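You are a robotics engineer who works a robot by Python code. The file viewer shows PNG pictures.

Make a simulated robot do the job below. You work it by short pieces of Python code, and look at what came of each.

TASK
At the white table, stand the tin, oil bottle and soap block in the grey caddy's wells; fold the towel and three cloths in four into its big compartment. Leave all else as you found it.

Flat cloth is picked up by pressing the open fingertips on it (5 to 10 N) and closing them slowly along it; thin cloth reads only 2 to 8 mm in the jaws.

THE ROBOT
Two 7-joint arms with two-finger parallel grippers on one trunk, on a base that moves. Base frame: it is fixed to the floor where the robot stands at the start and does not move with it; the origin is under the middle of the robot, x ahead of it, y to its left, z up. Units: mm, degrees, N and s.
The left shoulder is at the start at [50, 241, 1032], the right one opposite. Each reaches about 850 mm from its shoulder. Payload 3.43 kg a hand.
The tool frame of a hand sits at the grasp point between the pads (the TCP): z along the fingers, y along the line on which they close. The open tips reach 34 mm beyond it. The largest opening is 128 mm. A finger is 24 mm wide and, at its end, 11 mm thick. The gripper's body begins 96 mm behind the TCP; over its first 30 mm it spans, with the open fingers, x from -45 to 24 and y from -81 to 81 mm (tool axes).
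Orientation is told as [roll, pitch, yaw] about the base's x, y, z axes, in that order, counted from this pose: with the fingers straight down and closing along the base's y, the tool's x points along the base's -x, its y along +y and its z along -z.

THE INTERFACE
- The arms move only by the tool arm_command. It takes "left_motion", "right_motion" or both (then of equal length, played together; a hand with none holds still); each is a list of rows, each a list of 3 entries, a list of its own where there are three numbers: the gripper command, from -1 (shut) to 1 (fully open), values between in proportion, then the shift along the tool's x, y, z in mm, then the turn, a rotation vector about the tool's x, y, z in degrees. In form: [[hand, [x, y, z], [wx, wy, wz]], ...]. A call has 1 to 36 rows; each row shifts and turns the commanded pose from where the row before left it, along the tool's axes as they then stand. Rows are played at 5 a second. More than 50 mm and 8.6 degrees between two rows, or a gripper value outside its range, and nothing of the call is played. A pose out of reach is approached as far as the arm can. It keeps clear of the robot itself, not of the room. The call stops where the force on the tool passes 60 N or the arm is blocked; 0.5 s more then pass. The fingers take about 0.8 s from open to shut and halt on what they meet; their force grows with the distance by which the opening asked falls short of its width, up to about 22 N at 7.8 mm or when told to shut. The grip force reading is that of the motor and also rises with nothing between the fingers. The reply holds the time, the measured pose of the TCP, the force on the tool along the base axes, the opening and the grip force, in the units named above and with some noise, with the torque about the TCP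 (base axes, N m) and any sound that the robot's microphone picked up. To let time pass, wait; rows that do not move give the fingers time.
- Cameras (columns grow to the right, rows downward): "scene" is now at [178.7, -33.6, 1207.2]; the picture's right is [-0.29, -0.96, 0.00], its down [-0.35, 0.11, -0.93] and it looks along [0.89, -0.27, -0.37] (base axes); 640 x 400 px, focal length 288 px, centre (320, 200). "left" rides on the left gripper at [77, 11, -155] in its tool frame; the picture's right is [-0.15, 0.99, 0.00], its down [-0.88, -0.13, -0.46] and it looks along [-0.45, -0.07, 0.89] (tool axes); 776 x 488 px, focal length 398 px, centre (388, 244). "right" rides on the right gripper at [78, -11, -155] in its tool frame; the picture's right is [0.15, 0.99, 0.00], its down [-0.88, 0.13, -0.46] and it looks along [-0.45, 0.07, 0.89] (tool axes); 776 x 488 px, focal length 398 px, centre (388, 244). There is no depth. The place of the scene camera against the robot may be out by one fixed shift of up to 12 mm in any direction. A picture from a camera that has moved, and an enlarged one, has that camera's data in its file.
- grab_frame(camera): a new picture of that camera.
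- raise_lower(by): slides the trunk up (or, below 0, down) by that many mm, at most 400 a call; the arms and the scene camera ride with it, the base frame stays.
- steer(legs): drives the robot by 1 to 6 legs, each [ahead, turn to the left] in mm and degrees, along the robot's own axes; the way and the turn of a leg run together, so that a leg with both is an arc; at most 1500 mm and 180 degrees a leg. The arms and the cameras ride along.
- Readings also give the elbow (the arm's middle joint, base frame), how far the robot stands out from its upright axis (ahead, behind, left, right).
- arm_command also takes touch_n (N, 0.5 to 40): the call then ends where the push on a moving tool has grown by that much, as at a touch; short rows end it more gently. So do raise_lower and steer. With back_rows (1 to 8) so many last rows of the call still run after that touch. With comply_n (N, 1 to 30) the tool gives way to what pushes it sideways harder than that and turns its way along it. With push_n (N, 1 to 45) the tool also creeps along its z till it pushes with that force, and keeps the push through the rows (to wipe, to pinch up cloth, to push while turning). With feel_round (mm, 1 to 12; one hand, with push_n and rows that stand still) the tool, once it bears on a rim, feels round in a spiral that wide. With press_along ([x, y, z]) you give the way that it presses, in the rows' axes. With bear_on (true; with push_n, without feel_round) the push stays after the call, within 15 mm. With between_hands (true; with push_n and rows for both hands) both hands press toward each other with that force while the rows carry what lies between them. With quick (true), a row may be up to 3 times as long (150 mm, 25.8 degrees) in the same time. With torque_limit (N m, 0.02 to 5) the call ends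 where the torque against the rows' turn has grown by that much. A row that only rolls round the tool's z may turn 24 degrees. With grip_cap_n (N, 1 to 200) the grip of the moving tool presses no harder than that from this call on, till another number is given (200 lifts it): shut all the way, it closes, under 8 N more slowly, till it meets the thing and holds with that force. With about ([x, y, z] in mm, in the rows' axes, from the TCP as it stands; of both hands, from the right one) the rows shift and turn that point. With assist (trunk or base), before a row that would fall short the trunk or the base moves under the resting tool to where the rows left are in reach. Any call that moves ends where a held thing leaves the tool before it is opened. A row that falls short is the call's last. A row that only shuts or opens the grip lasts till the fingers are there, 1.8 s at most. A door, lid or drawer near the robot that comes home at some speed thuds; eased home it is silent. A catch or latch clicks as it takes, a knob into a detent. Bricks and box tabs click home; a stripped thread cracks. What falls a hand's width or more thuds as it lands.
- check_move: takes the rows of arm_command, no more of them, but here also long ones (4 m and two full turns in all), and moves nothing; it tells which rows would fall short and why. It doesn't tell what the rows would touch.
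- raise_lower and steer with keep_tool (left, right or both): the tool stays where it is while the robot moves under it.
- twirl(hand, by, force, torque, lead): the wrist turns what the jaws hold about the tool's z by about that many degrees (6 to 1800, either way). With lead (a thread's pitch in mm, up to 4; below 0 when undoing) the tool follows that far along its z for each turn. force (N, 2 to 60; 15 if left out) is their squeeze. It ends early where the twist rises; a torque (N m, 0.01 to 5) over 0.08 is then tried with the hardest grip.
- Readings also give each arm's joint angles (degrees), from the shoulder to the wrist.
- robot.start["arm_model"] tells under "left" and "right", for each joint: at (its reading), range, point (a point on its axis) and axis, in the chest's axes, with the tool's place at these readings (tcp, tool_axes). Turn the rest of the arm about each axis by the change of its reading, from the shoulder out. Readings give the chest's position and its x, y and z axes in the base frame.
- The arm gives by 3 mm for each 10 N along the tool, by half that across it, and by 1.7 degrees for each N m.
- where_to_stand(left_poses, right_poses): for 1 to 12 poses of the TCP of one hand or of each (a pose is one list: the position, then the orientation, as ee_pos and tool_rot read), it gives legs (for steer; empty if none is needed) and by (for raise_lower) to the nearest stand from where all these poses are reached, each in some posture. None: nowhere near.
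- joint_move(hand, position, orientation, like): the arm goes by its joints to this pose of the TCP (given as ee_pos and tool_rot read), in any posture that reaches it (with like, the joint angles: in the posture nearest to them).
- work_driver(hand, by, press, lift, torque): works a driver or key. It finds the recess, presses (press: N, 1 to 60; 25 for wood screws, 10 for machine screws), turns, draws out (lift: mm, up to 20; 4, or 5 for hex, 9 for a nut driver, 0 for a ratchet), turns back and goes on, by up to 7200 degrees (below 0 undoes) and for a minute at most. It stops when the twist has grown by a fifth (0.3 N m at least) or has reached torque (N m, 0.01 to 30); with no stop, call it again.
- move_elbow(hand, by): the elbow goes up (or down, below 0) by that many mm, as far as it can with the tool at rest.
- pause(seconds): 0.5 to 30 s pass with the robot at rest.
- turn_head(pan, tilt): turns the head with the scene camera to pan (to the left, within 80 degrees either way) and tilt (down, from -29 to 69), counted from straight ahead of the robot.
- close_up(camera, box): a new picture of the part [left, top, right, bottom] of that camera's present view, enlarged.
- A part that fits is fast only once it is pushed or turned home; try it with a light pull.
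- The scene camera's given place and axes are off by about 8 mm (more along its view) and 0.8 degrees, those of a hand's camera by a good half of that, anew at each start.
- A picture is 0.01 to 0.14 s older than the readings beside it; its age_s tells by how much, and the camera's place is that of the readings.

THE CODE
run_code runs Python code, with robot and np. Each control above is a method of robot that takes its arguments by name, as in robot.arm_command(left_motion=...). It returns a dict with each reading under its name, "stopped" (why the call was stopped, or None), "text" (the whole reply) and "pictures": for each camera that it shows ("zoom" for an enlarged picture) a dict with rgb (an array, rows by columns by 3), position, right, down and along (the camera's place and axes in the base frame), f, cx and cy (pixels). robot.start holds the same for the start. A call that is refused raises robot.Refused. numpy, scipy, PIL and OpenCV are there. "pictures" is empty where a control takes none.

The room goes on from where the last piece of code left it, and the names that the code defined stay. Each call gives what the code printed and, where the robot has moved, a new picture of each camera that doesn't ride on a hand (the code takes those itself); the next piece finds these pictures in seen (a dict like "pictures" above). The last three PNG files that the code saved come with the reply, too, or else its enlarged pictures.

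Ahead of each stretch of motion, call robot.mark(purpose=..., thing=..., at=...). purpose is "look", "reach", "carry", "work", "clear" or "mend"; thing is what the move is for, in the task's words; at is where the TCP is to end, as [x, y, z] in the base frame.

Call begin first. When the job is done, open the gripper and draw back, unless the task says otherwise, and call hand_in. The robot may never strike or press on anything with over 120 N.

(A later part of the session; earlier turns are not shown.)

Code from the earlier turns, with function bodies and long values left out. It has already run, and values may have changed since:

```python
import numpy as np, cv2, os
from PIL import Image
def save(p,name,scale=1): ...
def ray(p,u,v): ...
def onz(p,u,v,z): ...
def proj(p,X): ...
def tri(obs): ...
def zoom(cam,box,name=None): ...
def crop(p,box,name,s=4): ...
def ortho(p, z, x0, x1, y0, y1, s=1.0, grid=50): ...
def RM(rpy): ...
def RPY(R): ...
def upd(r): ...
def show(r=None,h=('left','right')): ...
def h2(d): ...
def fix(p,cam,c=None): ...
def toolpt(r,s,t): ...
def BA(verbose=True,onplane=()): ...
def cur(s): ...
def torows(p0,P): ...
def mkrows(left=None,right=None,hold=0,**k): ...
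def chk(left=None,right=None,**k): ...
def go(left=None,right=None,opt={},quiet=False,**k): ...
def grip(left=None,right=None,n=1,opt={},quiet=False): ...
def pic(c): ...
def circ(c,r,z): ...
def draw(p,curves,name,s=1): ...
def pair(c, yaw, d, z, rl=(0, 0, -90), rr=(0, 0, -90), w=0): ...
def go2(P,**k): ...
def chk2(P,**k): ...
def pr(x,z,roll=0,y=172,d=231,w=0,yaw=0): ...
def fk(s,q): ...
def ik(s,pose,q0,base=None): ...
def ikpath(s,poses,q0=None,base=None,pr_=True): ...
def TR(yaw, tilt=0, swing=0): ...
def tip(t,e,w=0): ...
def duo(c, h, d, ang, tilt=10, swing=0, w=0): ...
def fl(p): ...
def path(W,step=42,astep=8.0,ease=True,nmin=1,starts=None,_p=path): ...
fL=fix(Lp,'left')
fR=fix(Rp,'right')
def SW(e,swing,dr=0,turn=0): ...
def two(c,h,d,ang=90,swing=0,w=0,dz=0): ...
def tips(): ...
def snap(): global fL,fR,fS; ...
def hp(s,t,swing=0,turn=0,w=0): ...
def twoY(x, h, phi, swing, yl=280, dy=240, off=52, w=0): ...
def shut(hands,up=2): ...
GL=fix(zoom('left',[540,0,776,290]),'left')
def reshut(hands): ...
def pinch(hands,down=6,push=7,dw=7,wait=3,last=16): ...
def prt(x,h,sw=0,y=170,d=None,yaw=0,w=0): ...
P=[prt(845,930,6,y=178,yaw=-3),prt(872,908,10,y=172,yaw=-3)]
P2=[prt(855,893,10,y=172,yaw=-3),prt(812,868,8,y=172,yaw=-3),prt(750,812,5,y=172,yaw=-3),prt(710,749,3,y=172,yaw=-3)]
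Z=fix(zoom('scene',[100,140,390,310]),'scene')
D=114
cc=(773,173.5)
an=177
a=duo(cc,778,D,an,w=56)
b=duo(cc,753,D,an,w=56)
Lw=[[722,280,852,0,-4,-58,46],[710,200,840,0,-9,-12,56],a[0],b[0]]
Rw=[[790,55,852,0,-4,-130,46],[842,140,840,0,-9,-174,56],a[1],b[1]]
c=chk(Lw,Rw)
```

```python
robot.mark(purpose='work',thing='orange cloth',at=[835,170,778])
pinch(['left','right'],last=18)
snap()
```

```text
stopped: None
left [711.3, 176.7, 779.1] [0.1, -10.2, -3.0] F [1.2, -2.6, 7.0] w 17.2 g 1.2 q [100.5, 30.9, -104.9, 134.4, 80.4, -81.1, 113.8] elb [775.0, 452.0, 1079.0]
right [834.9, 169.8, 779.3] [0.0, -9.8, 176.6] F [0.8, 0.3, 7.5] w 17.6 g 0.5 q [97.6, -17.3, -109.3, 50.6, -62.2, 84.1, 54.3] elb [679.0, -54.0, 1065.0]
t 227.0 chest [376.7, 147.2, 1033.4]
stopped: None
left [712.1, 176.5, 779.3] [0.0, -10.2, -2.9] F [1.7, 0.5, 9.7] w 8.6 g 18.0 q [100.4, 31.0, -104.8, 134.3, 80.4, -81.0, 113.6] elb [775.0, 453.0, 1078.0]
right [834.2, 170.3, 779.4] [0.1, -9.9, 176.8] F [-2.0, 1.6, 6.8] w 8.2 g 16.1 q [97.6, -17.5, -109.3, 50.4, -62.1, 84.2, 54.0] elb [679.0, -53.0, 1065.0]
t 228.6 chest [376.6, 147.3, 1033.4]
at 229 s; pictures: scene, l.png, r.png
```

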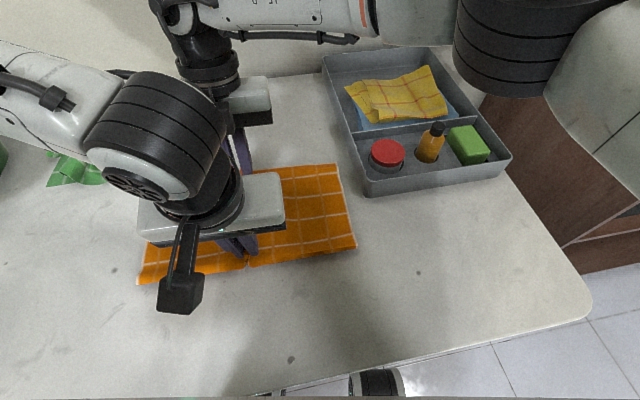

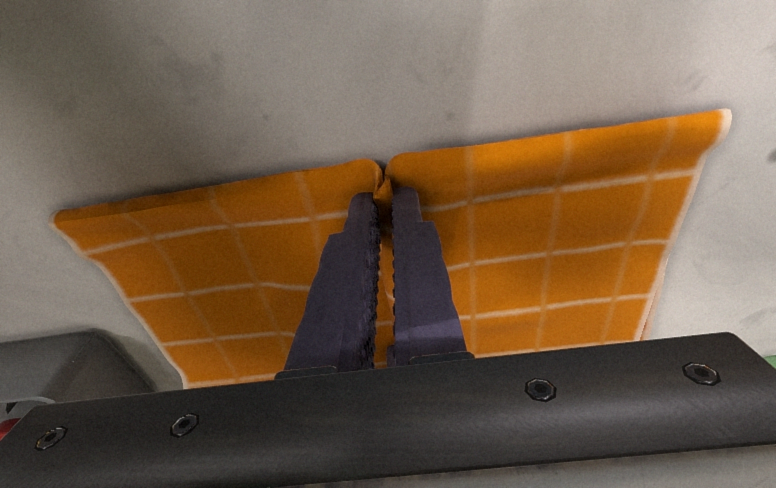

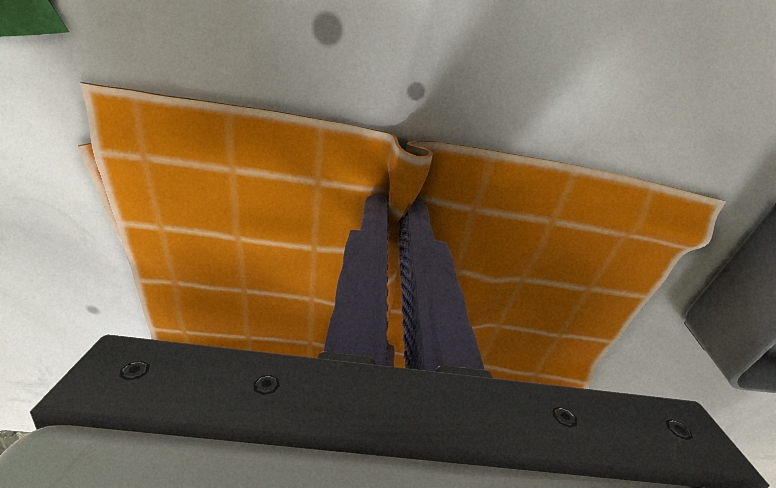

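```python
D=111
robot.mark(purpose='carry',thing='orange cloth',at=[900,-210,820])
P=[duo(cc,800,D,an),duo((778,168),890,D,172,swing=3),duo((820,125),950,D,138,swing=16),duo((900,50),968,D,104,swing=30)]
c=chk2(P,step=32,astep=7)
if 'every row' in c['text']:
    go2(P,step=32,astep=7)
snap()
Z=fix(zoom('scene',[180,0,440,163],'y.png'),'scene')
```

```text
17 rows: every row is in reach
stopped: None
left [868.9, 104.9, 993.9] [30.4, -8.2, -81.4] F [1.1, -0.8, -0.1] w 6.2 g 13.1 q [116.9, 22.9, -90.1, 104.8, 85.2, -93.2, 14.2] elb [756.0, 415.0, 1167.0]
right [898.7, -14.2, 994.4] [-30.2, -8.7, 109.1] F [-0.1, -1.1, 1.5] w 5.5 g 21.8 q [125.3, 29.2, -109.0, 91.9, -66.4, 58.4, 119.9] elb [571.0, -281.0, 1191.0]
t 232.4 chest [377.3, 147.2, 1034.7]
["left joints allow a turn about the tool's z of: [180.0, -160.0]", "right joints allow a turn about the tool's z of: [80.0, -290.0]"]
at 234 s; pictures: scene, l.png, r.png, y.png
```

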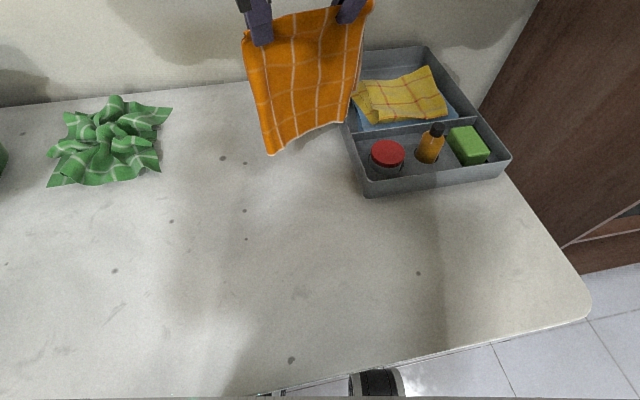

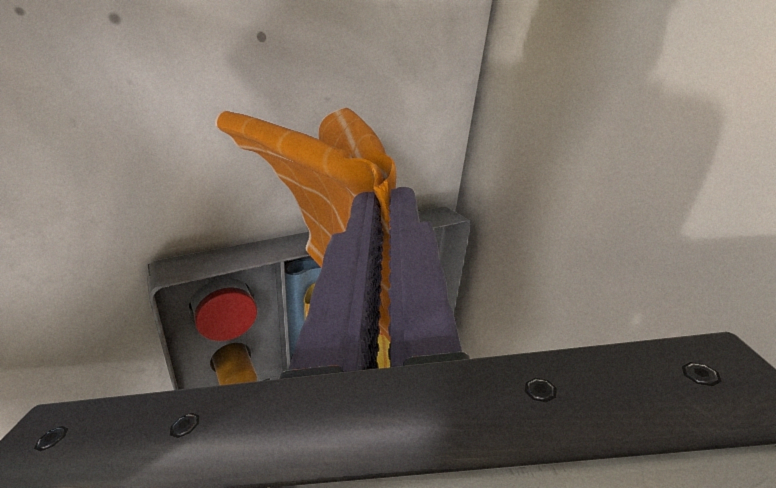

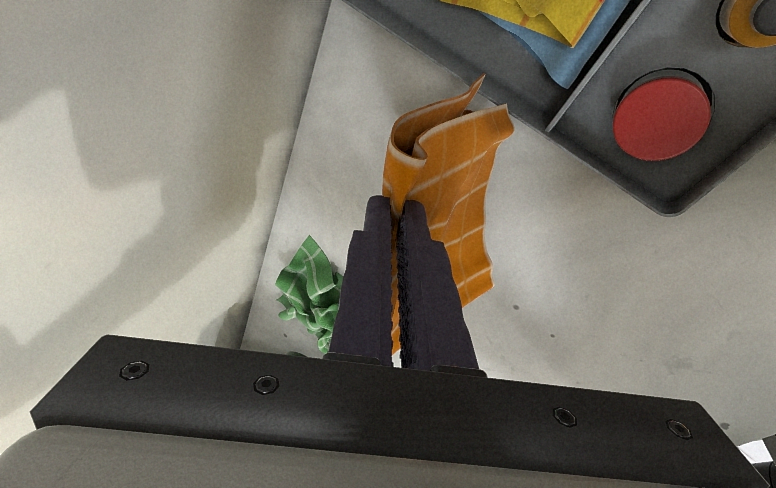

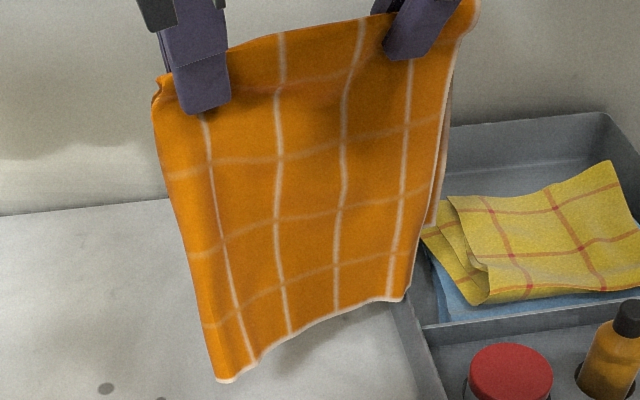

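```python
print('near L',tri([(fL,222,118),(Z,224,380),(fR,492,287)]),'near R',tri([(fR,508,108),(Z,405,298)]),tips())
P=[duo((1005,-95),968,D,90,swing=42),duo((1075,-138),950,D,89,swing=52)]
c=chk2(P+[duo((1080,-138),915,D,89,swing=52)],step=30,astep=7)
if 'every row' in c['text']:
    go2(P,step=30,astep=7)
snap()
Z=fix(zoom('scene',[300,0,520,138],'y.png'),'scene')
```

```text
near L (array([836.41, 117.82, 812.93]), [3.6, 1.0, 2.8]) near R (array([916.26, -22.33, 784.24]), [1.4, 1.4]) {'left': array([886.54, 103.34, 964.87]), 'right': array([913.41,  -4.4 , 965.35])}
12 rows: every row is in reach
stopped: None
left [1050.1, -75.8, 970.2] [52.3, -6.3, -98.7] F [-1.2, -0.4, 1.6] w 5.5 g 22.0 q [105.3, -8.3, -101.2, 51.7, 62.1, -64.1, -12.7] elb [752.0, 246.0, 1111.0]
right [1047.3, -198.4, 971.4] [-52.5, -5.9, 96.7] F [-1.9, -1.4, 0.6] w 5.5 g 22.2 q [113.2, 36.3, -114.8, 73.1, -81.0, 33.8, 112.3] elb [574.0, -317.0, 1129.0]
t 236.2 chest [377.3, 147.3, 1034.4]
["left joints allow a turn about the tool's z of: [160.0, -210.0]", "right joints allow a turn about the tool's z of: [60.0, -280.0]"]
at 238 s; pictures: scene, l.png, r.png, y.png
```

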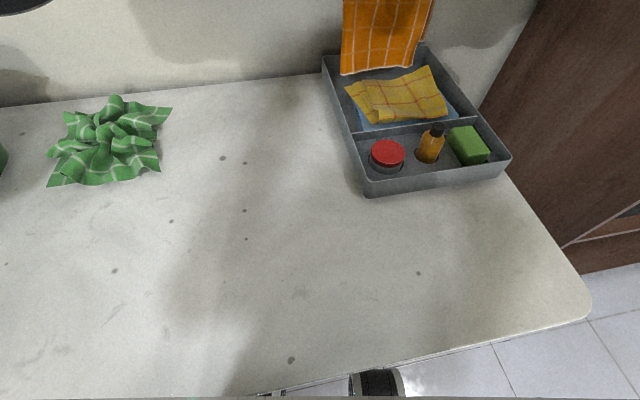

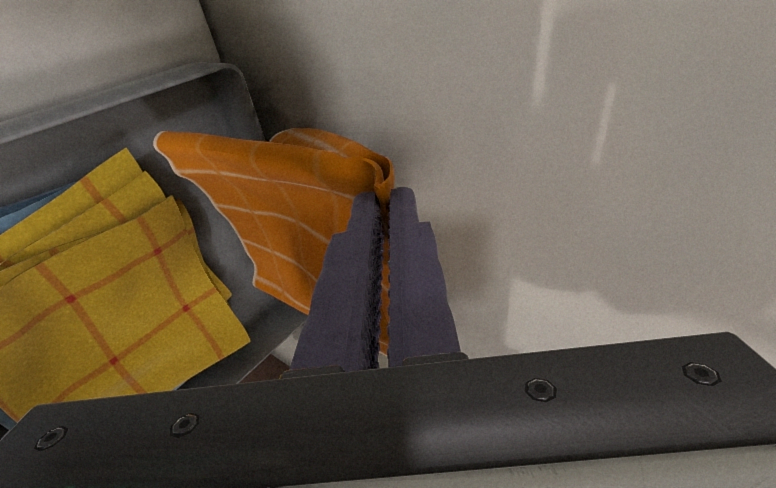

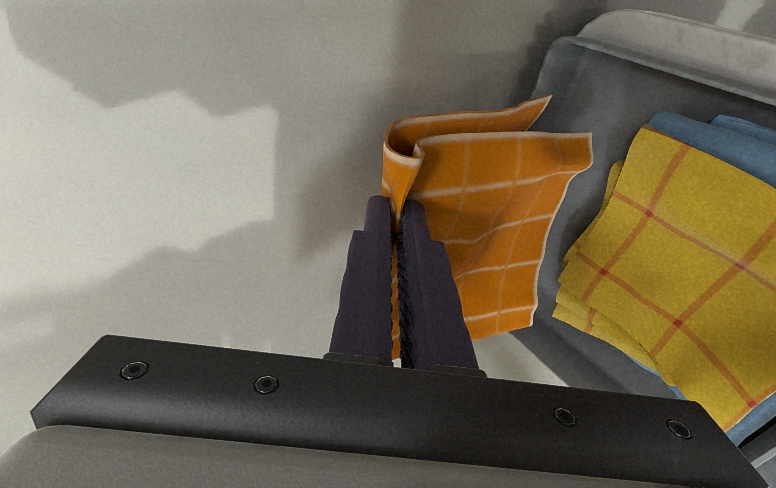

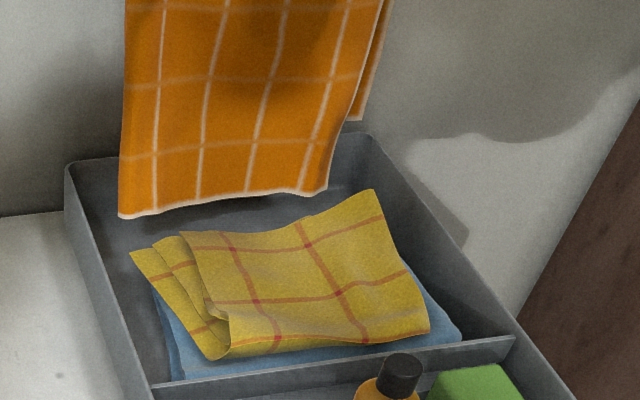

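```python
print('near L',tri([(fL,157,140),(Z,123,217),(fR,533,323)]),'near R',tri([(fR,592,134),(Z,327,188)]),'far R',tri([(fR,551,96),(Z,362,120)]),tips())
print('yellow FR',tri([(fR,645,127),(Z,374,189),(fL,249,342)]))
```

```text
near L (array([1044.  ,  -53.54,  791.1 ]), [3.4, 1.0, 3.7]) near R (array([1067.96, -220.07,  778.75]), [1.1, 1.1]) far R (array([1085.99, -243.56,  818.52]), [1.4, 1.4]) {'left': array([1076.35,  -82.12,  949.53]), 'right': array([1073.84, -193.14,  950.81])}
yellow FR (array([1033.75, -239.18,  794.55]), [0.5, 0.7, 0.3])
at 238 s; pictures: none, as the robot has not moved
```

```python
CY=-141
P=[duo((1096,CY),932,D,89,swing=57),duo((1097,CY),906,D,89,swing=57),duo((1060,CY),893,D,89,swing=53),duo((1005,CY),868,D,89,swing=47)]
c=chk2(P,step=18)
if 'every row' in c['text']:
    go2(P,step=18)
snap()
Z=fix(zoom('scene',[300,0,520,138],'y.png'),'scene')
```

```text
10 rows: every row is in reach
stopped: None
left [981.8, -78.9, 891.4] [47.3, -6.7, -98.1] F [-0.9, 0.3, 0.1] w 5.5 g 22.0 q [101.6, -5.7, -103.5, 68.3, 58.4, -68.8, 1.9] elb [762.0, 258.0, 1092.0]
right [979.1, -202.1, 890.3] [-47.4, -7.0, 96.3] F [-0.8, -1.6, 0.4] w 5.5 g 21.8 q [114.4, 45.4, -123.1, 90.6, -92.2, 29.6, 125.3] elb [537.0, -349.0, 1119.0]
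t 240.6 chest [377.3, 147.3, 1034.6]
["left joints allow a turn about the tool's z of: [180.0, -200.0]", "right joints allow a turn about the tool's z of: [50.0, -290.0]"]
at 241 s; pictures: scene, l.png, r.png, y.png
```

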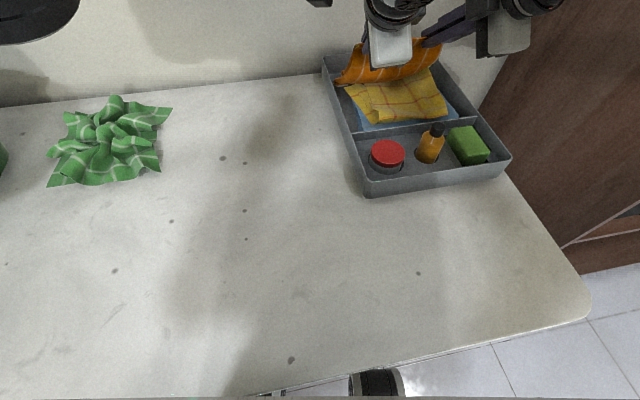

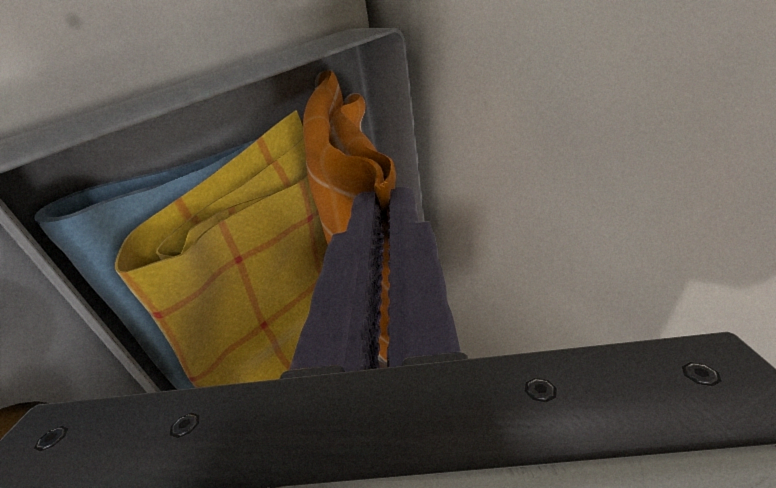

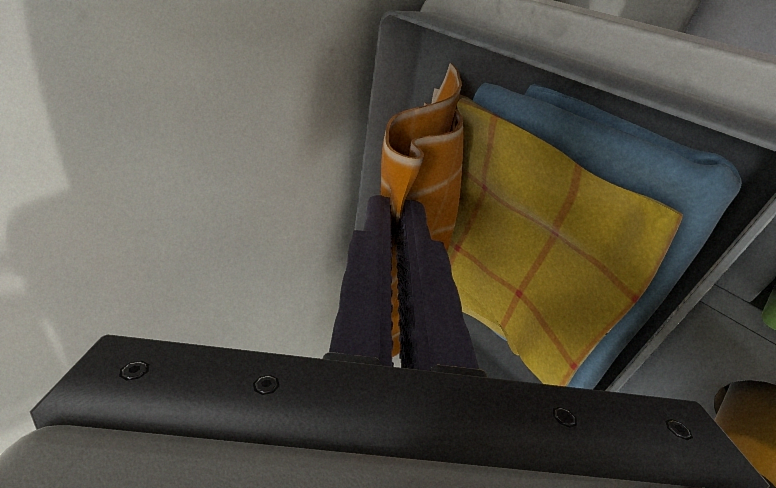

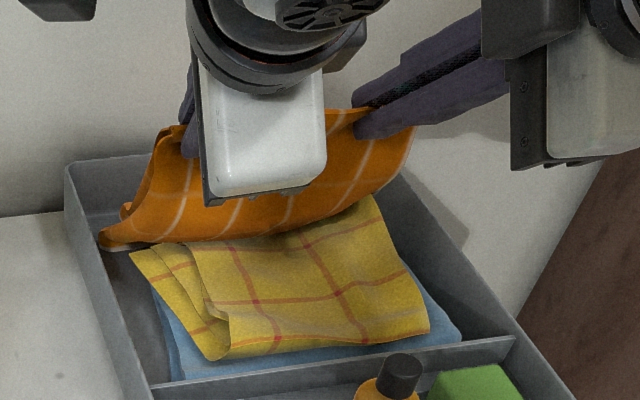

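```python
P=[duo((955,CY-2),838,D,89,swing=38),duo((916,CY-4),799,D,89,swing=27)]
c=chk2(P,step=18)
if 'every row' in c['text']:
    go2(P,step=18)
snap()
Z=fix(zoom('scene',[300,10,520,148],'y.png'),'scene')
```

```text
7 rows: every row is in reach
stopped: None
left [902.6, -83.3, 828.6] [27.5, -9.0, -95.7] F [-1.1, -1.2, 0.8] w 5.5 g 22.1 q [96.3, -5.4, -98.3, 70.6, 71.7, -72.7, -0.1] elb [766.0, 258.0, 1065.0]
right [900.1, -206.1, 829.0] [-27.3, -8.8, 93.9] F [0.0, 0.5, 1.0] w 5.5 g 22.6 q [113.7, 48.2, -123.4, 94.0, -79.0, 45.9, 116.9] elb [526.0, -358.0, 1112.0]
t 242.7 chest [377.2, 147.3, 1034.3]
["left joints allow a turn about the tool's z of: [170.0, -190.0]", "right joints allow a turn about the tool's z of: [60.0, -290.0]"]
at 243 s; pictures: scene, l.png, r.png, y.png
```

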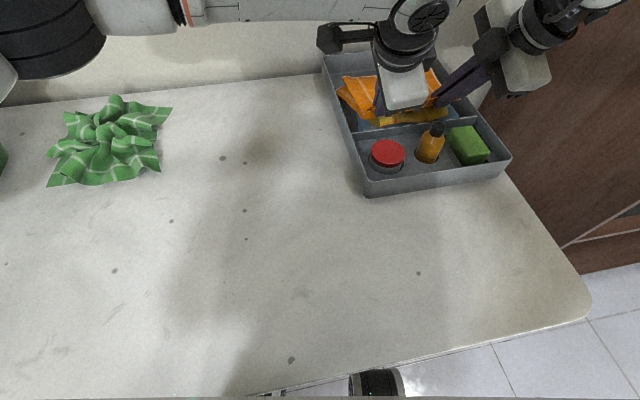

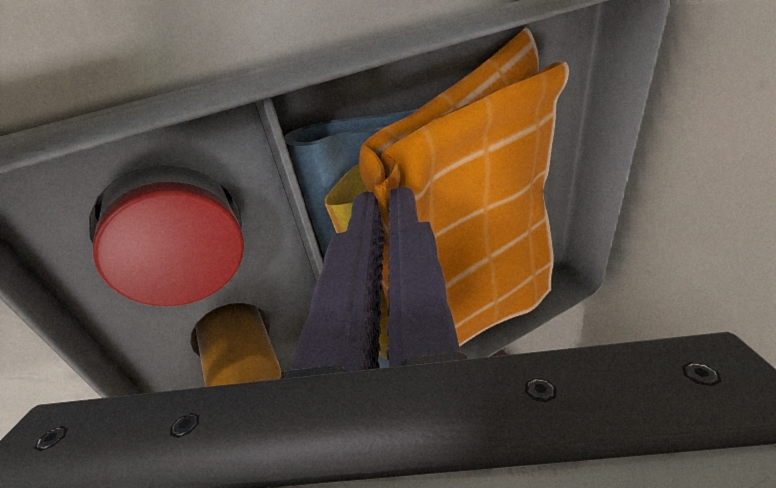

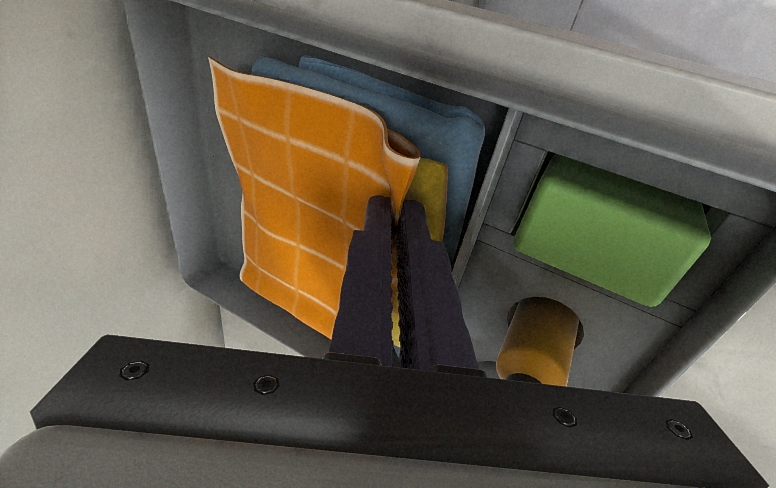

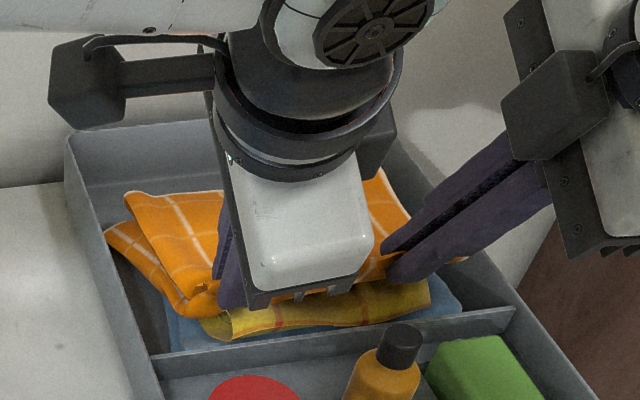

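```python
print('lowL',tri([(fL,529,28),(Z,105,232)]),'topL',tri([(fL,566,64),(Z,125,196)]),'topR',tri([(fR,208,58),(Z,381,168)]))
print('yellow fold L',tri([(fL,326,204),(Z,229,312)]),'R',tri([(fR,446,166),(Z,428,283)]))
zl=fix(zoom('left',[280,10,600,260],'l.png'),'left');zr=fix(zoom('right',[190,40,500,260],'r.png'),'right')
```

```text
lowL (array([1045.02,  -40.48,  756.81]), [0.9, 0.9]) topL (array([1056.01,  -59.09,  776.83]), [0.8, 0.8]) topR (array([1041.7 , -248.38,  789.92]), [6.5, 6.5])
yellow fold L (array([887.07, -72.34, 805.19]), [2.5, 2.5]) R (array([ 904.21, -225.19,  783.05]), [6.0, 6.0])
at 243 s; pictures: l.png, r.png
```

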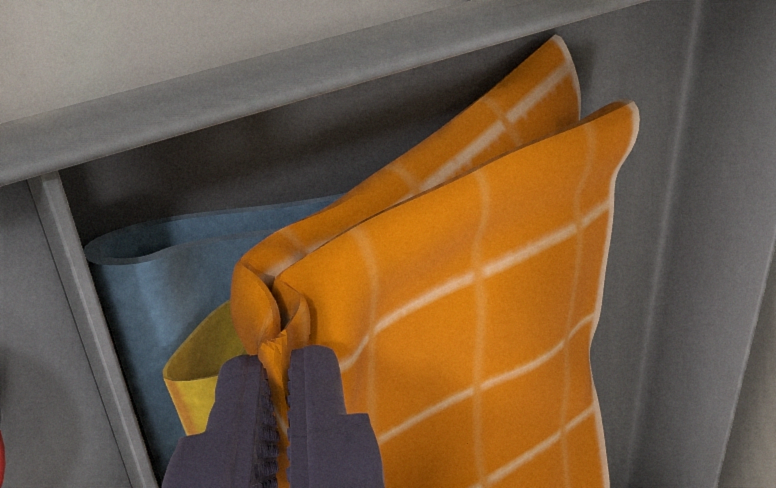

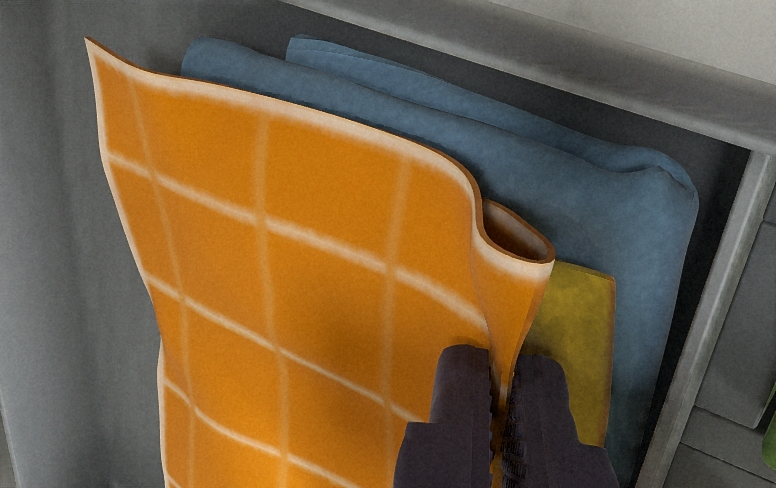

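```python
robot.mark(purpose='clear',thing='orange cloth',at=[860,-200,910])
go2([duo((916,CY-4),802,D,89,swing=27,w=24)],nmin=3,quiet=True)
P=[duo((906,CY-4),828,D+4,89,swing=25,w=26),duo((880,CY+8),878,D+30,89,swing=16,w=32)]
go2(P)
snap()
Z=fix(zoom('scene',[35,85,185,195],'y.png'),'scene')
a=ortho(Z,743,870,1150,270,550,2.5);b=ortho(GL,743,870,1150,270,550,2.5)
Image.fromarray(np.hstack([a,b])).save('o.png')
```

```text
["left joints allow a turn about the tool's z of: [170.0, -190.0]", "right joints allow a turn about the tool's z of: [60.0, -290.0]"]
stopped: None
left [871.4, -57.2, 911.0] [16.0, -9.5, -93.7] F [2.1, 1.0, -0.2] w 30.4 g 0.0 q [103.2, -1.2, -88.9, 71.3, 87.7, -83.4, -6.5] elb [767.0, 281.0, 1105.0]
right [868.7, -210.0, 909.9] [-16.3, -9.7, 91.8] F [-0.2, -0.3, 1.0] w 30.4 g 0.0 q [122.6, 46.2, -120.0, 88.1, -64.7, 67.2, 111.5] elb [520.0, -348.0, 1147.0]
t 245.2 chest [377.3, 147.2, 1033.6]
["left joints allow a turn about the tool's z of: [160.0, -180.0]", "right joints allow a turn about the tool's z of: [70.0, -280.0]"]
at 245 s; pictures: scene, r.png, y.png, o.png
```

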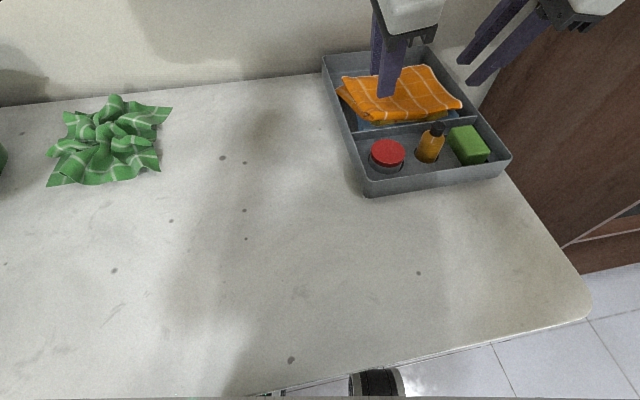

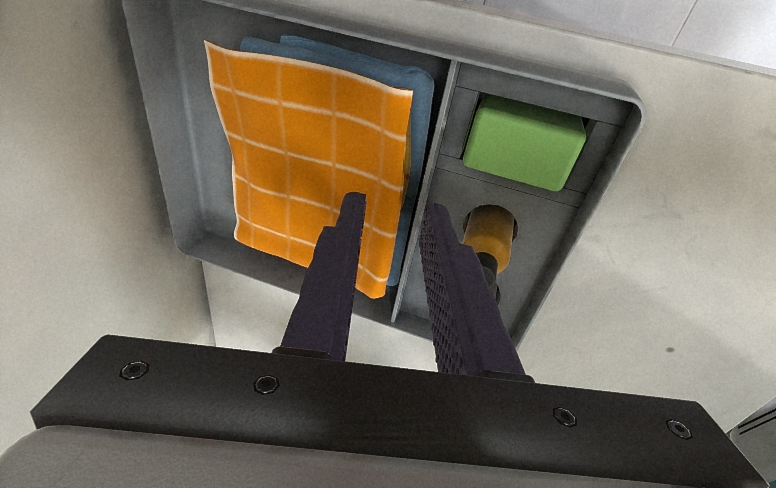

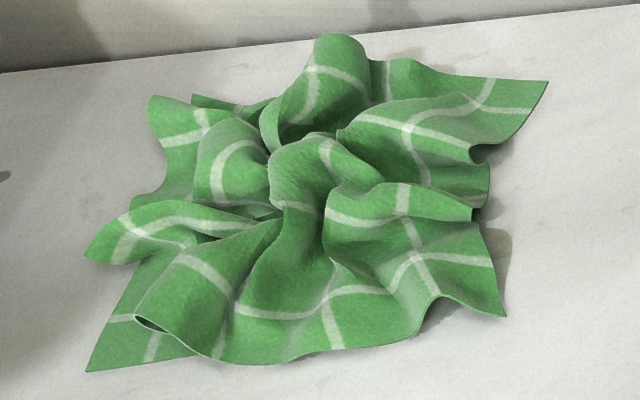

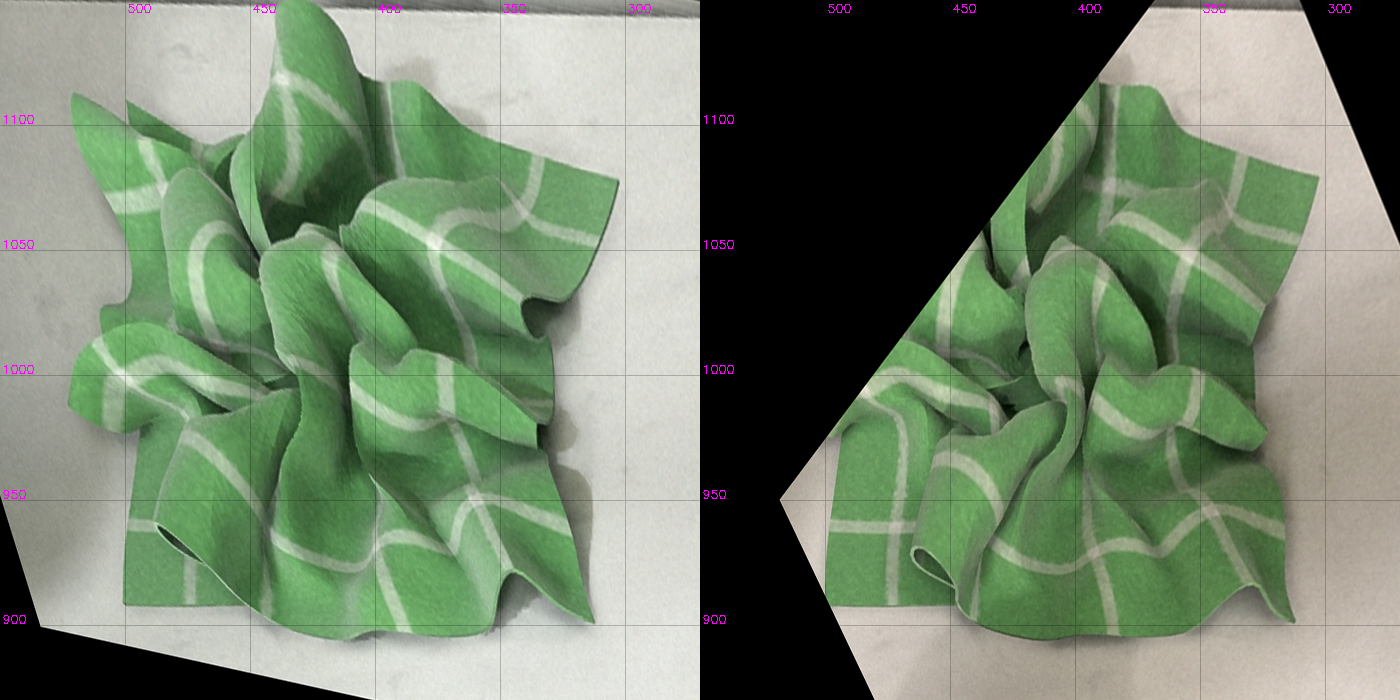

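```python
Lw=[[885,80,900,4,-4,-115,34],[918,300,845,0,0,-158,34],[924,338,805,0,0,-165,34],[924,338,782,0,0,-165,34]]
c=chk(left=Lw+[[900,312,797,0,0,-165,0],[650,45,797,0,0,-165,0]])
if 'every' in c['text']:
    robot.mark(purpose='reach',thing='green cloth',at=[924,338,777])
    go(left=Lw)
    save(pic('left'),'l0.png')
    robot.mark(purpose='work',thing='green cloth',at=[924,338,776])
    pinch(['left'])
snap()
```

```text
22 rows: every row is in reach
stopped: None
left [924.7, 338.6, 780.5] [0.1, -0.1, -164.9] F [0.5, 0.3, 1.0] w 33.5 g 0.0 q [87.7, 54.0, -89.8, 93.2, 88.7, -88.4, -113.2] elb [724.0, 562.0, 1025.0]
t 248.0 chest [377.2, 147.3, 1033.2]
["left joints allow a turn about the tool's z of: [50.0, -280.0]"]
stopped: None
left [925.0, 337.7, 775.9] [0.2, 0.3, -164.9] F [0.5, -0.1, 7.8] w 16.0 g 1.3 q [87.0, 54.0, -89.7, 93.5, 87.9, -87.6, -112.9] elb [724.0, 562.0, 1023.0]
t 250.3 chest [376.8, 147.2, 1033.2]
stopped: None
left [925.4, 337.8, 775.9] [0.3, 0.2, -165.0] F [-0.5, -0.4, 8.1] w 2.3 g 20.6 q [87.0, 54.0, -89.7, 93.3, 88.0, -87.6, -113.2] elb [724.0, 562.0, 1023.0]
t 251.1 chest [376.8, 147.1, 1033.2]
at 251 s; pictures: scene, l0.png, l.png, r.png
```

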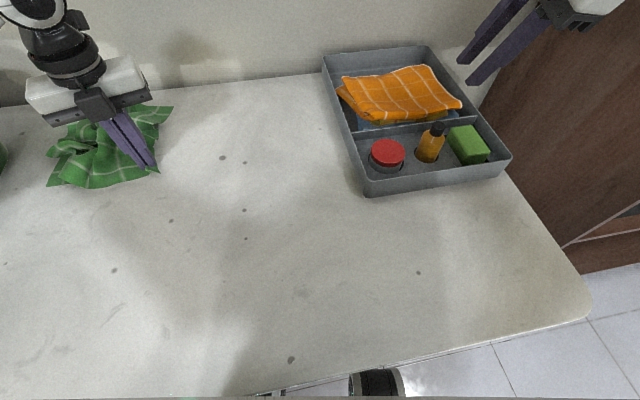

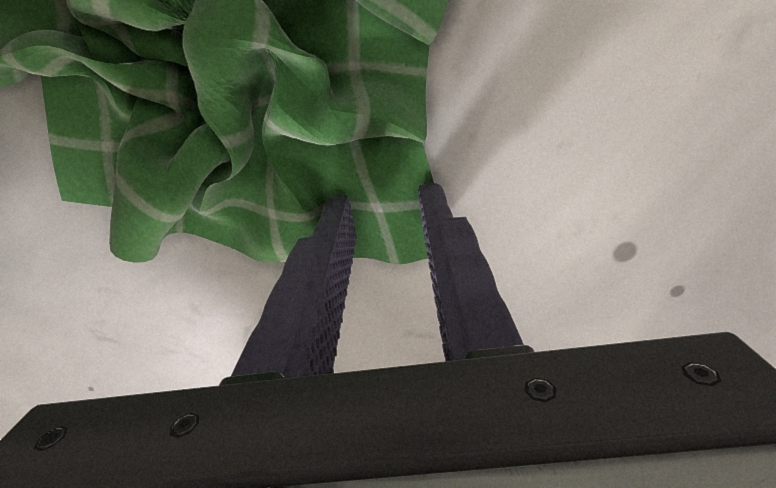

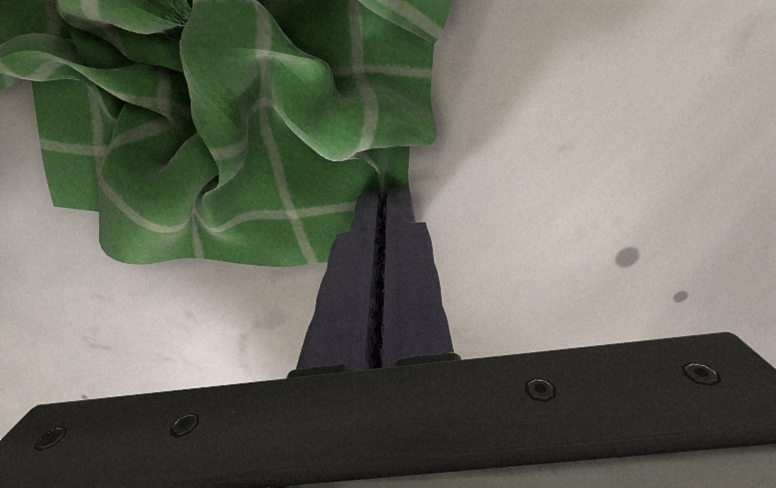

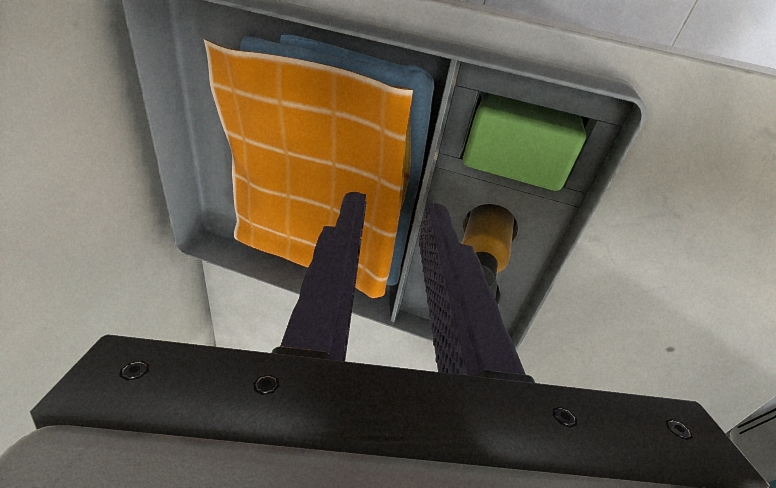

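```python
robot.mark(purpose='work',thing='green cloth',at=[665,55,790])
go(left=[[902,314,797,0,0,-165,0],[720,115,800,0,0,-165,0],[668,58,790,0,0,-165,0]],step=28)
snap()
Z=fix(zoom('scene',[100,90,400,320],'y.png'),'scene')
```

```text
stopped: None
left [667.1, 58.4, 786.3] [-0.1, -0.2, -164.9] F [-0.3, -0.3, 0.4] w 2.3 g 20.3 q [88.2, 9.3, -90.0, 113.8, 88.5, -90.3, -47.9] elb [787.0, 334.0, 1021.0]
t 254.5 chest [377.3, 147.2, 1030.3]
["left joints allow a turn about the tool's z of: [120.0, -220.0]"]
at 255 s; pictures: scene, l.png, r.png, y.png
```

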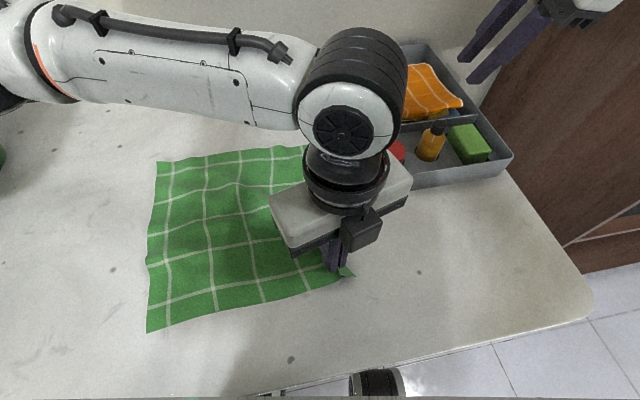

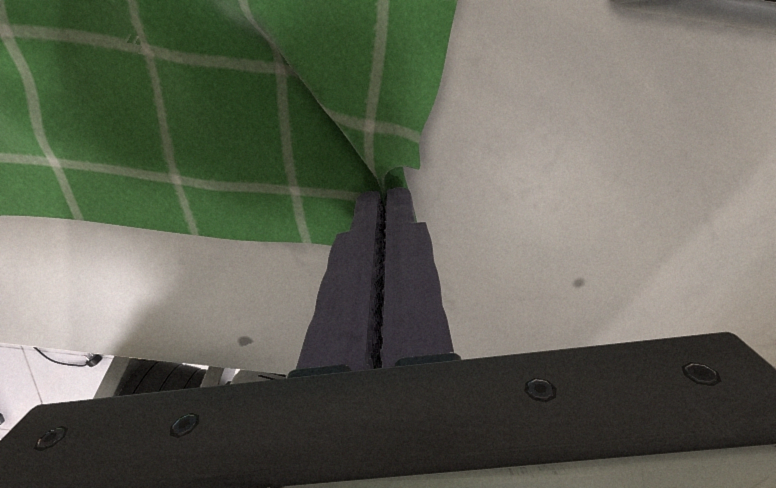

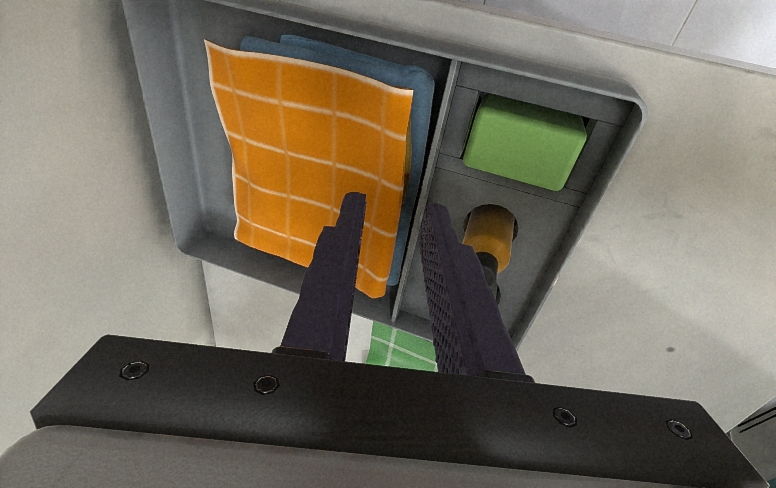

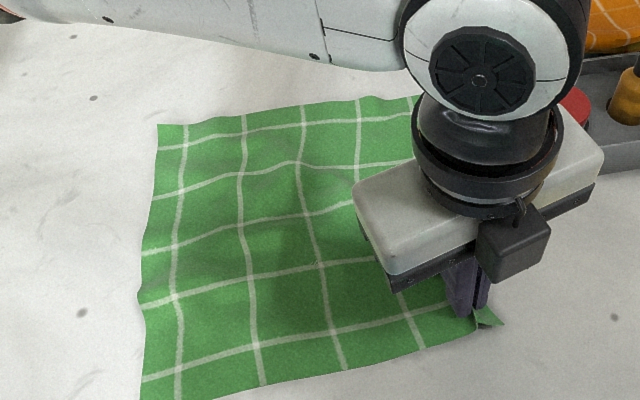

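```python
robot.mark(purpose='clear',thing='green cloth',at=[680,80,830])
go(left=[[665,56,780,0,0,-165,0]],quiet=True)
grip(left=44,quiet=True)
robot.mark(purpose='reach',thing='green cloth',at=[790,60,777])
Lw=[[668,60,812,0,0,-162,44],[730,200,850,0,0,-122,44],[790,300,850,0,0,-90,44]]
Rw=[[862,-205,912,-14,-9,-262,32],[835,-120,912,-6,-4,-185,38],[795,30,868,0,0,-100,44]]
c=chk(Lw,Rw)
if 'every' in c['text']: go(Lw,Rw)
snap()
Z=fix(zoom('scene',[120,120,400,350]),'scene')
a=ortho(Z,742,600,960,-20,360,2.0);b=ortho(fR,742,600,960,-20,360,2.0)
Image.fromarray(np.hstack([a,b])).save('o.png')
```

```text
["left joints allow a turn about the tool's z of: [120.0, -220.0]"]
23 rows: every row is in reach
stopped: None
left [790.8, 300.0, 849.7] [0.0, 0.2, -90.0] F [0.6, 0.3, 0.7] w 44.1 g 0.1 q [92.5, 59.4, -82.5, 123.4, 96.4, -97.6, -13.0] elb [705.0, 584.0, 1045.0]
right [795.7, 30.4, 867.4] [0.0, -0.1, -100.0] F [-1.0, 0.1, 1.7] w 42.1 g 0.0 q [108.3, 15.9, -100.0, 93.6, -72.7, 84.4, -17.2] elb [642.0, -226.0, 1127.0]
t 261.6 chest [377.4, 147.2, 1034.8]
["left joints allow a turn about the tool's z of: [160.0, -180.0]", "right joints allow a turn about the tool's z of: [220.0, -150.0]"]
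at 262 s; pictures: scene, l.png, r.png, o.png
```

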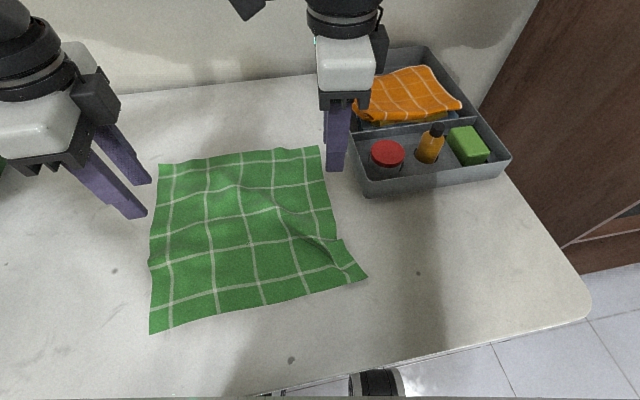

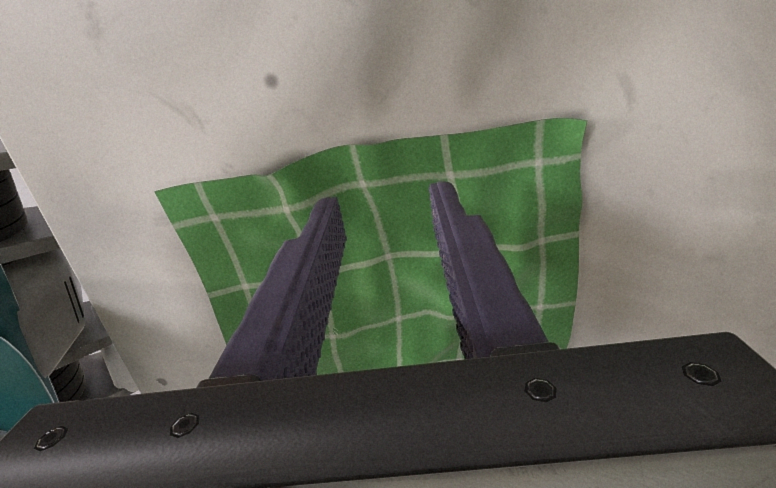

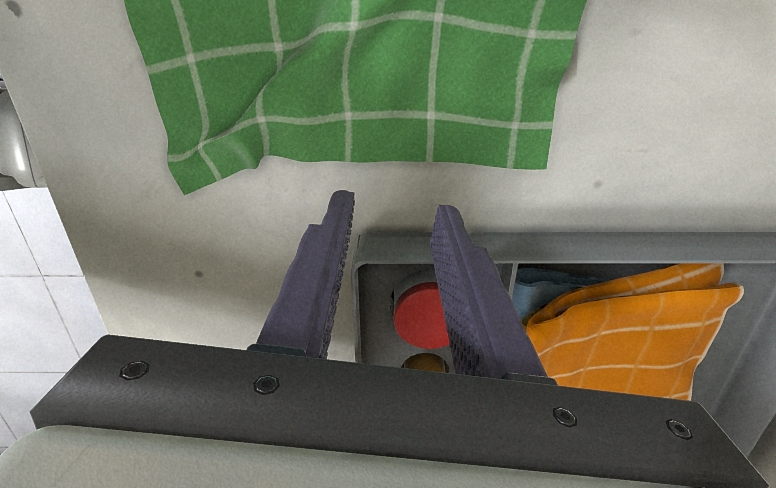

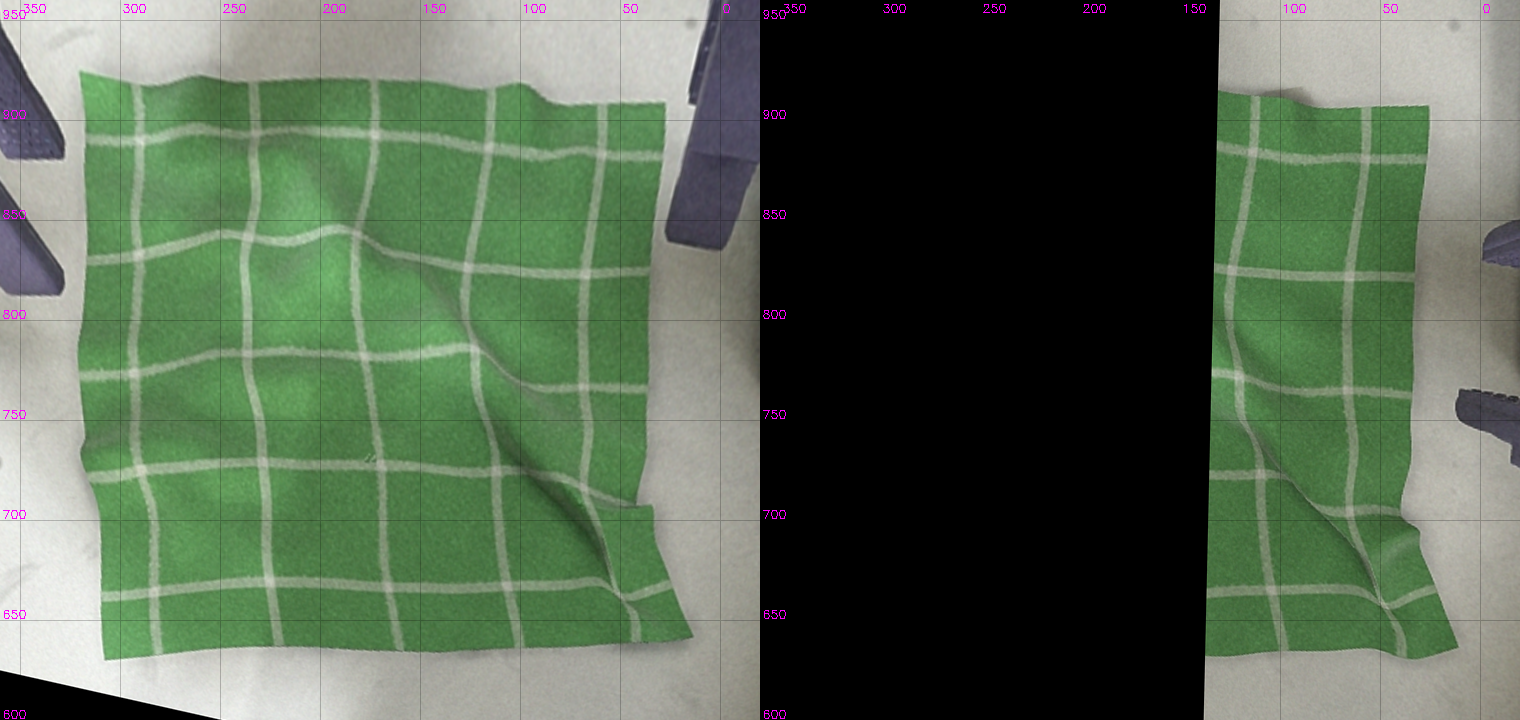

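```python
A=np.array([769.5,292.]);B=np.array([761.5,67.]);c0=(A+B)/2;d0=np.linalg.norm(A-B);y0=np.degrees(np.arctan2(*(A-B)[::-1]))-90
a=pair(c0,y0,d0,808,w=44);b=pair(c0,y0,d0,782,w=44)
robot.mark(purpose='reach',thing='green cloth',at=[761.5,67,777])
go2([a,b],step=30)
robot.mark(purpose='work',thing='green cloth',at=[761.5,67,776])
pinch(['left','right'])
snap()
```

```text
stopped: None
left [768.7, 292.3, 782.0] [-0.1, -0.1, -92.2] F [0.6, 0.5, -0.4] w 44.1 g 0.0 q [84.1, 59.8, -87.0, 128.4, 86.5, -90.1, -11.2] elb [703.0, 586.0, 1018.0]
right [760.5, 67.4, 781.8] [0.1, 0.0, -91.9] F [0.1, -1.4, 1.5] w 42.1 g 0.0 q [101.6, 11.4, -105.6, 100.5, -81.0, 75.1, -14.3] elb [660.0, -206.0, 1092.0]
t 263.1 chest [377.3, 147.3, 1034.9]
["left joints allow a turn about the tool's z of: [160.0, -180.0]", "right joints allow a turn about the tool's z of: [190.0, -150.0]"]
stopped: None
left [769.4, 291.4, 775.8] [0.0, -0.4, -92.3] F [1.4, 0.9, 5.6] w 15.6 g 0.0 q [83.1, 59.7, -87.1, 128.1, 85.4, -89.4, -11.4] elb [703.0, 586.0, 1015.0]
right [760.3, 67.3, 775.9] [0.3, -0.2, -92.1] F [-1.5, 0.3, 5.5] w 14.4 g 0.2 q [101.1, 11.2, -106.1, 100.5, -81.8, 74.7, -13.8] elb [661.0, -205.0, 1089.0]
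t 266.8 chest [376.9, 147.3, 1034.8]
stopped: None
left [769.3, 291.7, 775.8] [0.1, -0.4, -92.3] F [1.1, -0.5, 6.3] w 6.2 g 2.0 q [83.0, 59.8, -87.1, 128.3, 85.3, -89.3, -11.4] elb [702.0, 586.0, 1015.0]
right [761.1, 67.2, 775.9] [0.3, 0.0, -92.2] F [0.0, 0.8, 7.2] w 2.3 g 22.4 q [101.0, 11.3, -106.0, 100.3, -81.8, 74.6, -13.9] elb [661.0, -206.0, 1088.0]
t 272.0 chest [376.9, 147.3, 1034.9]
at 272 s; pictures: scene, l.png, r.png
```

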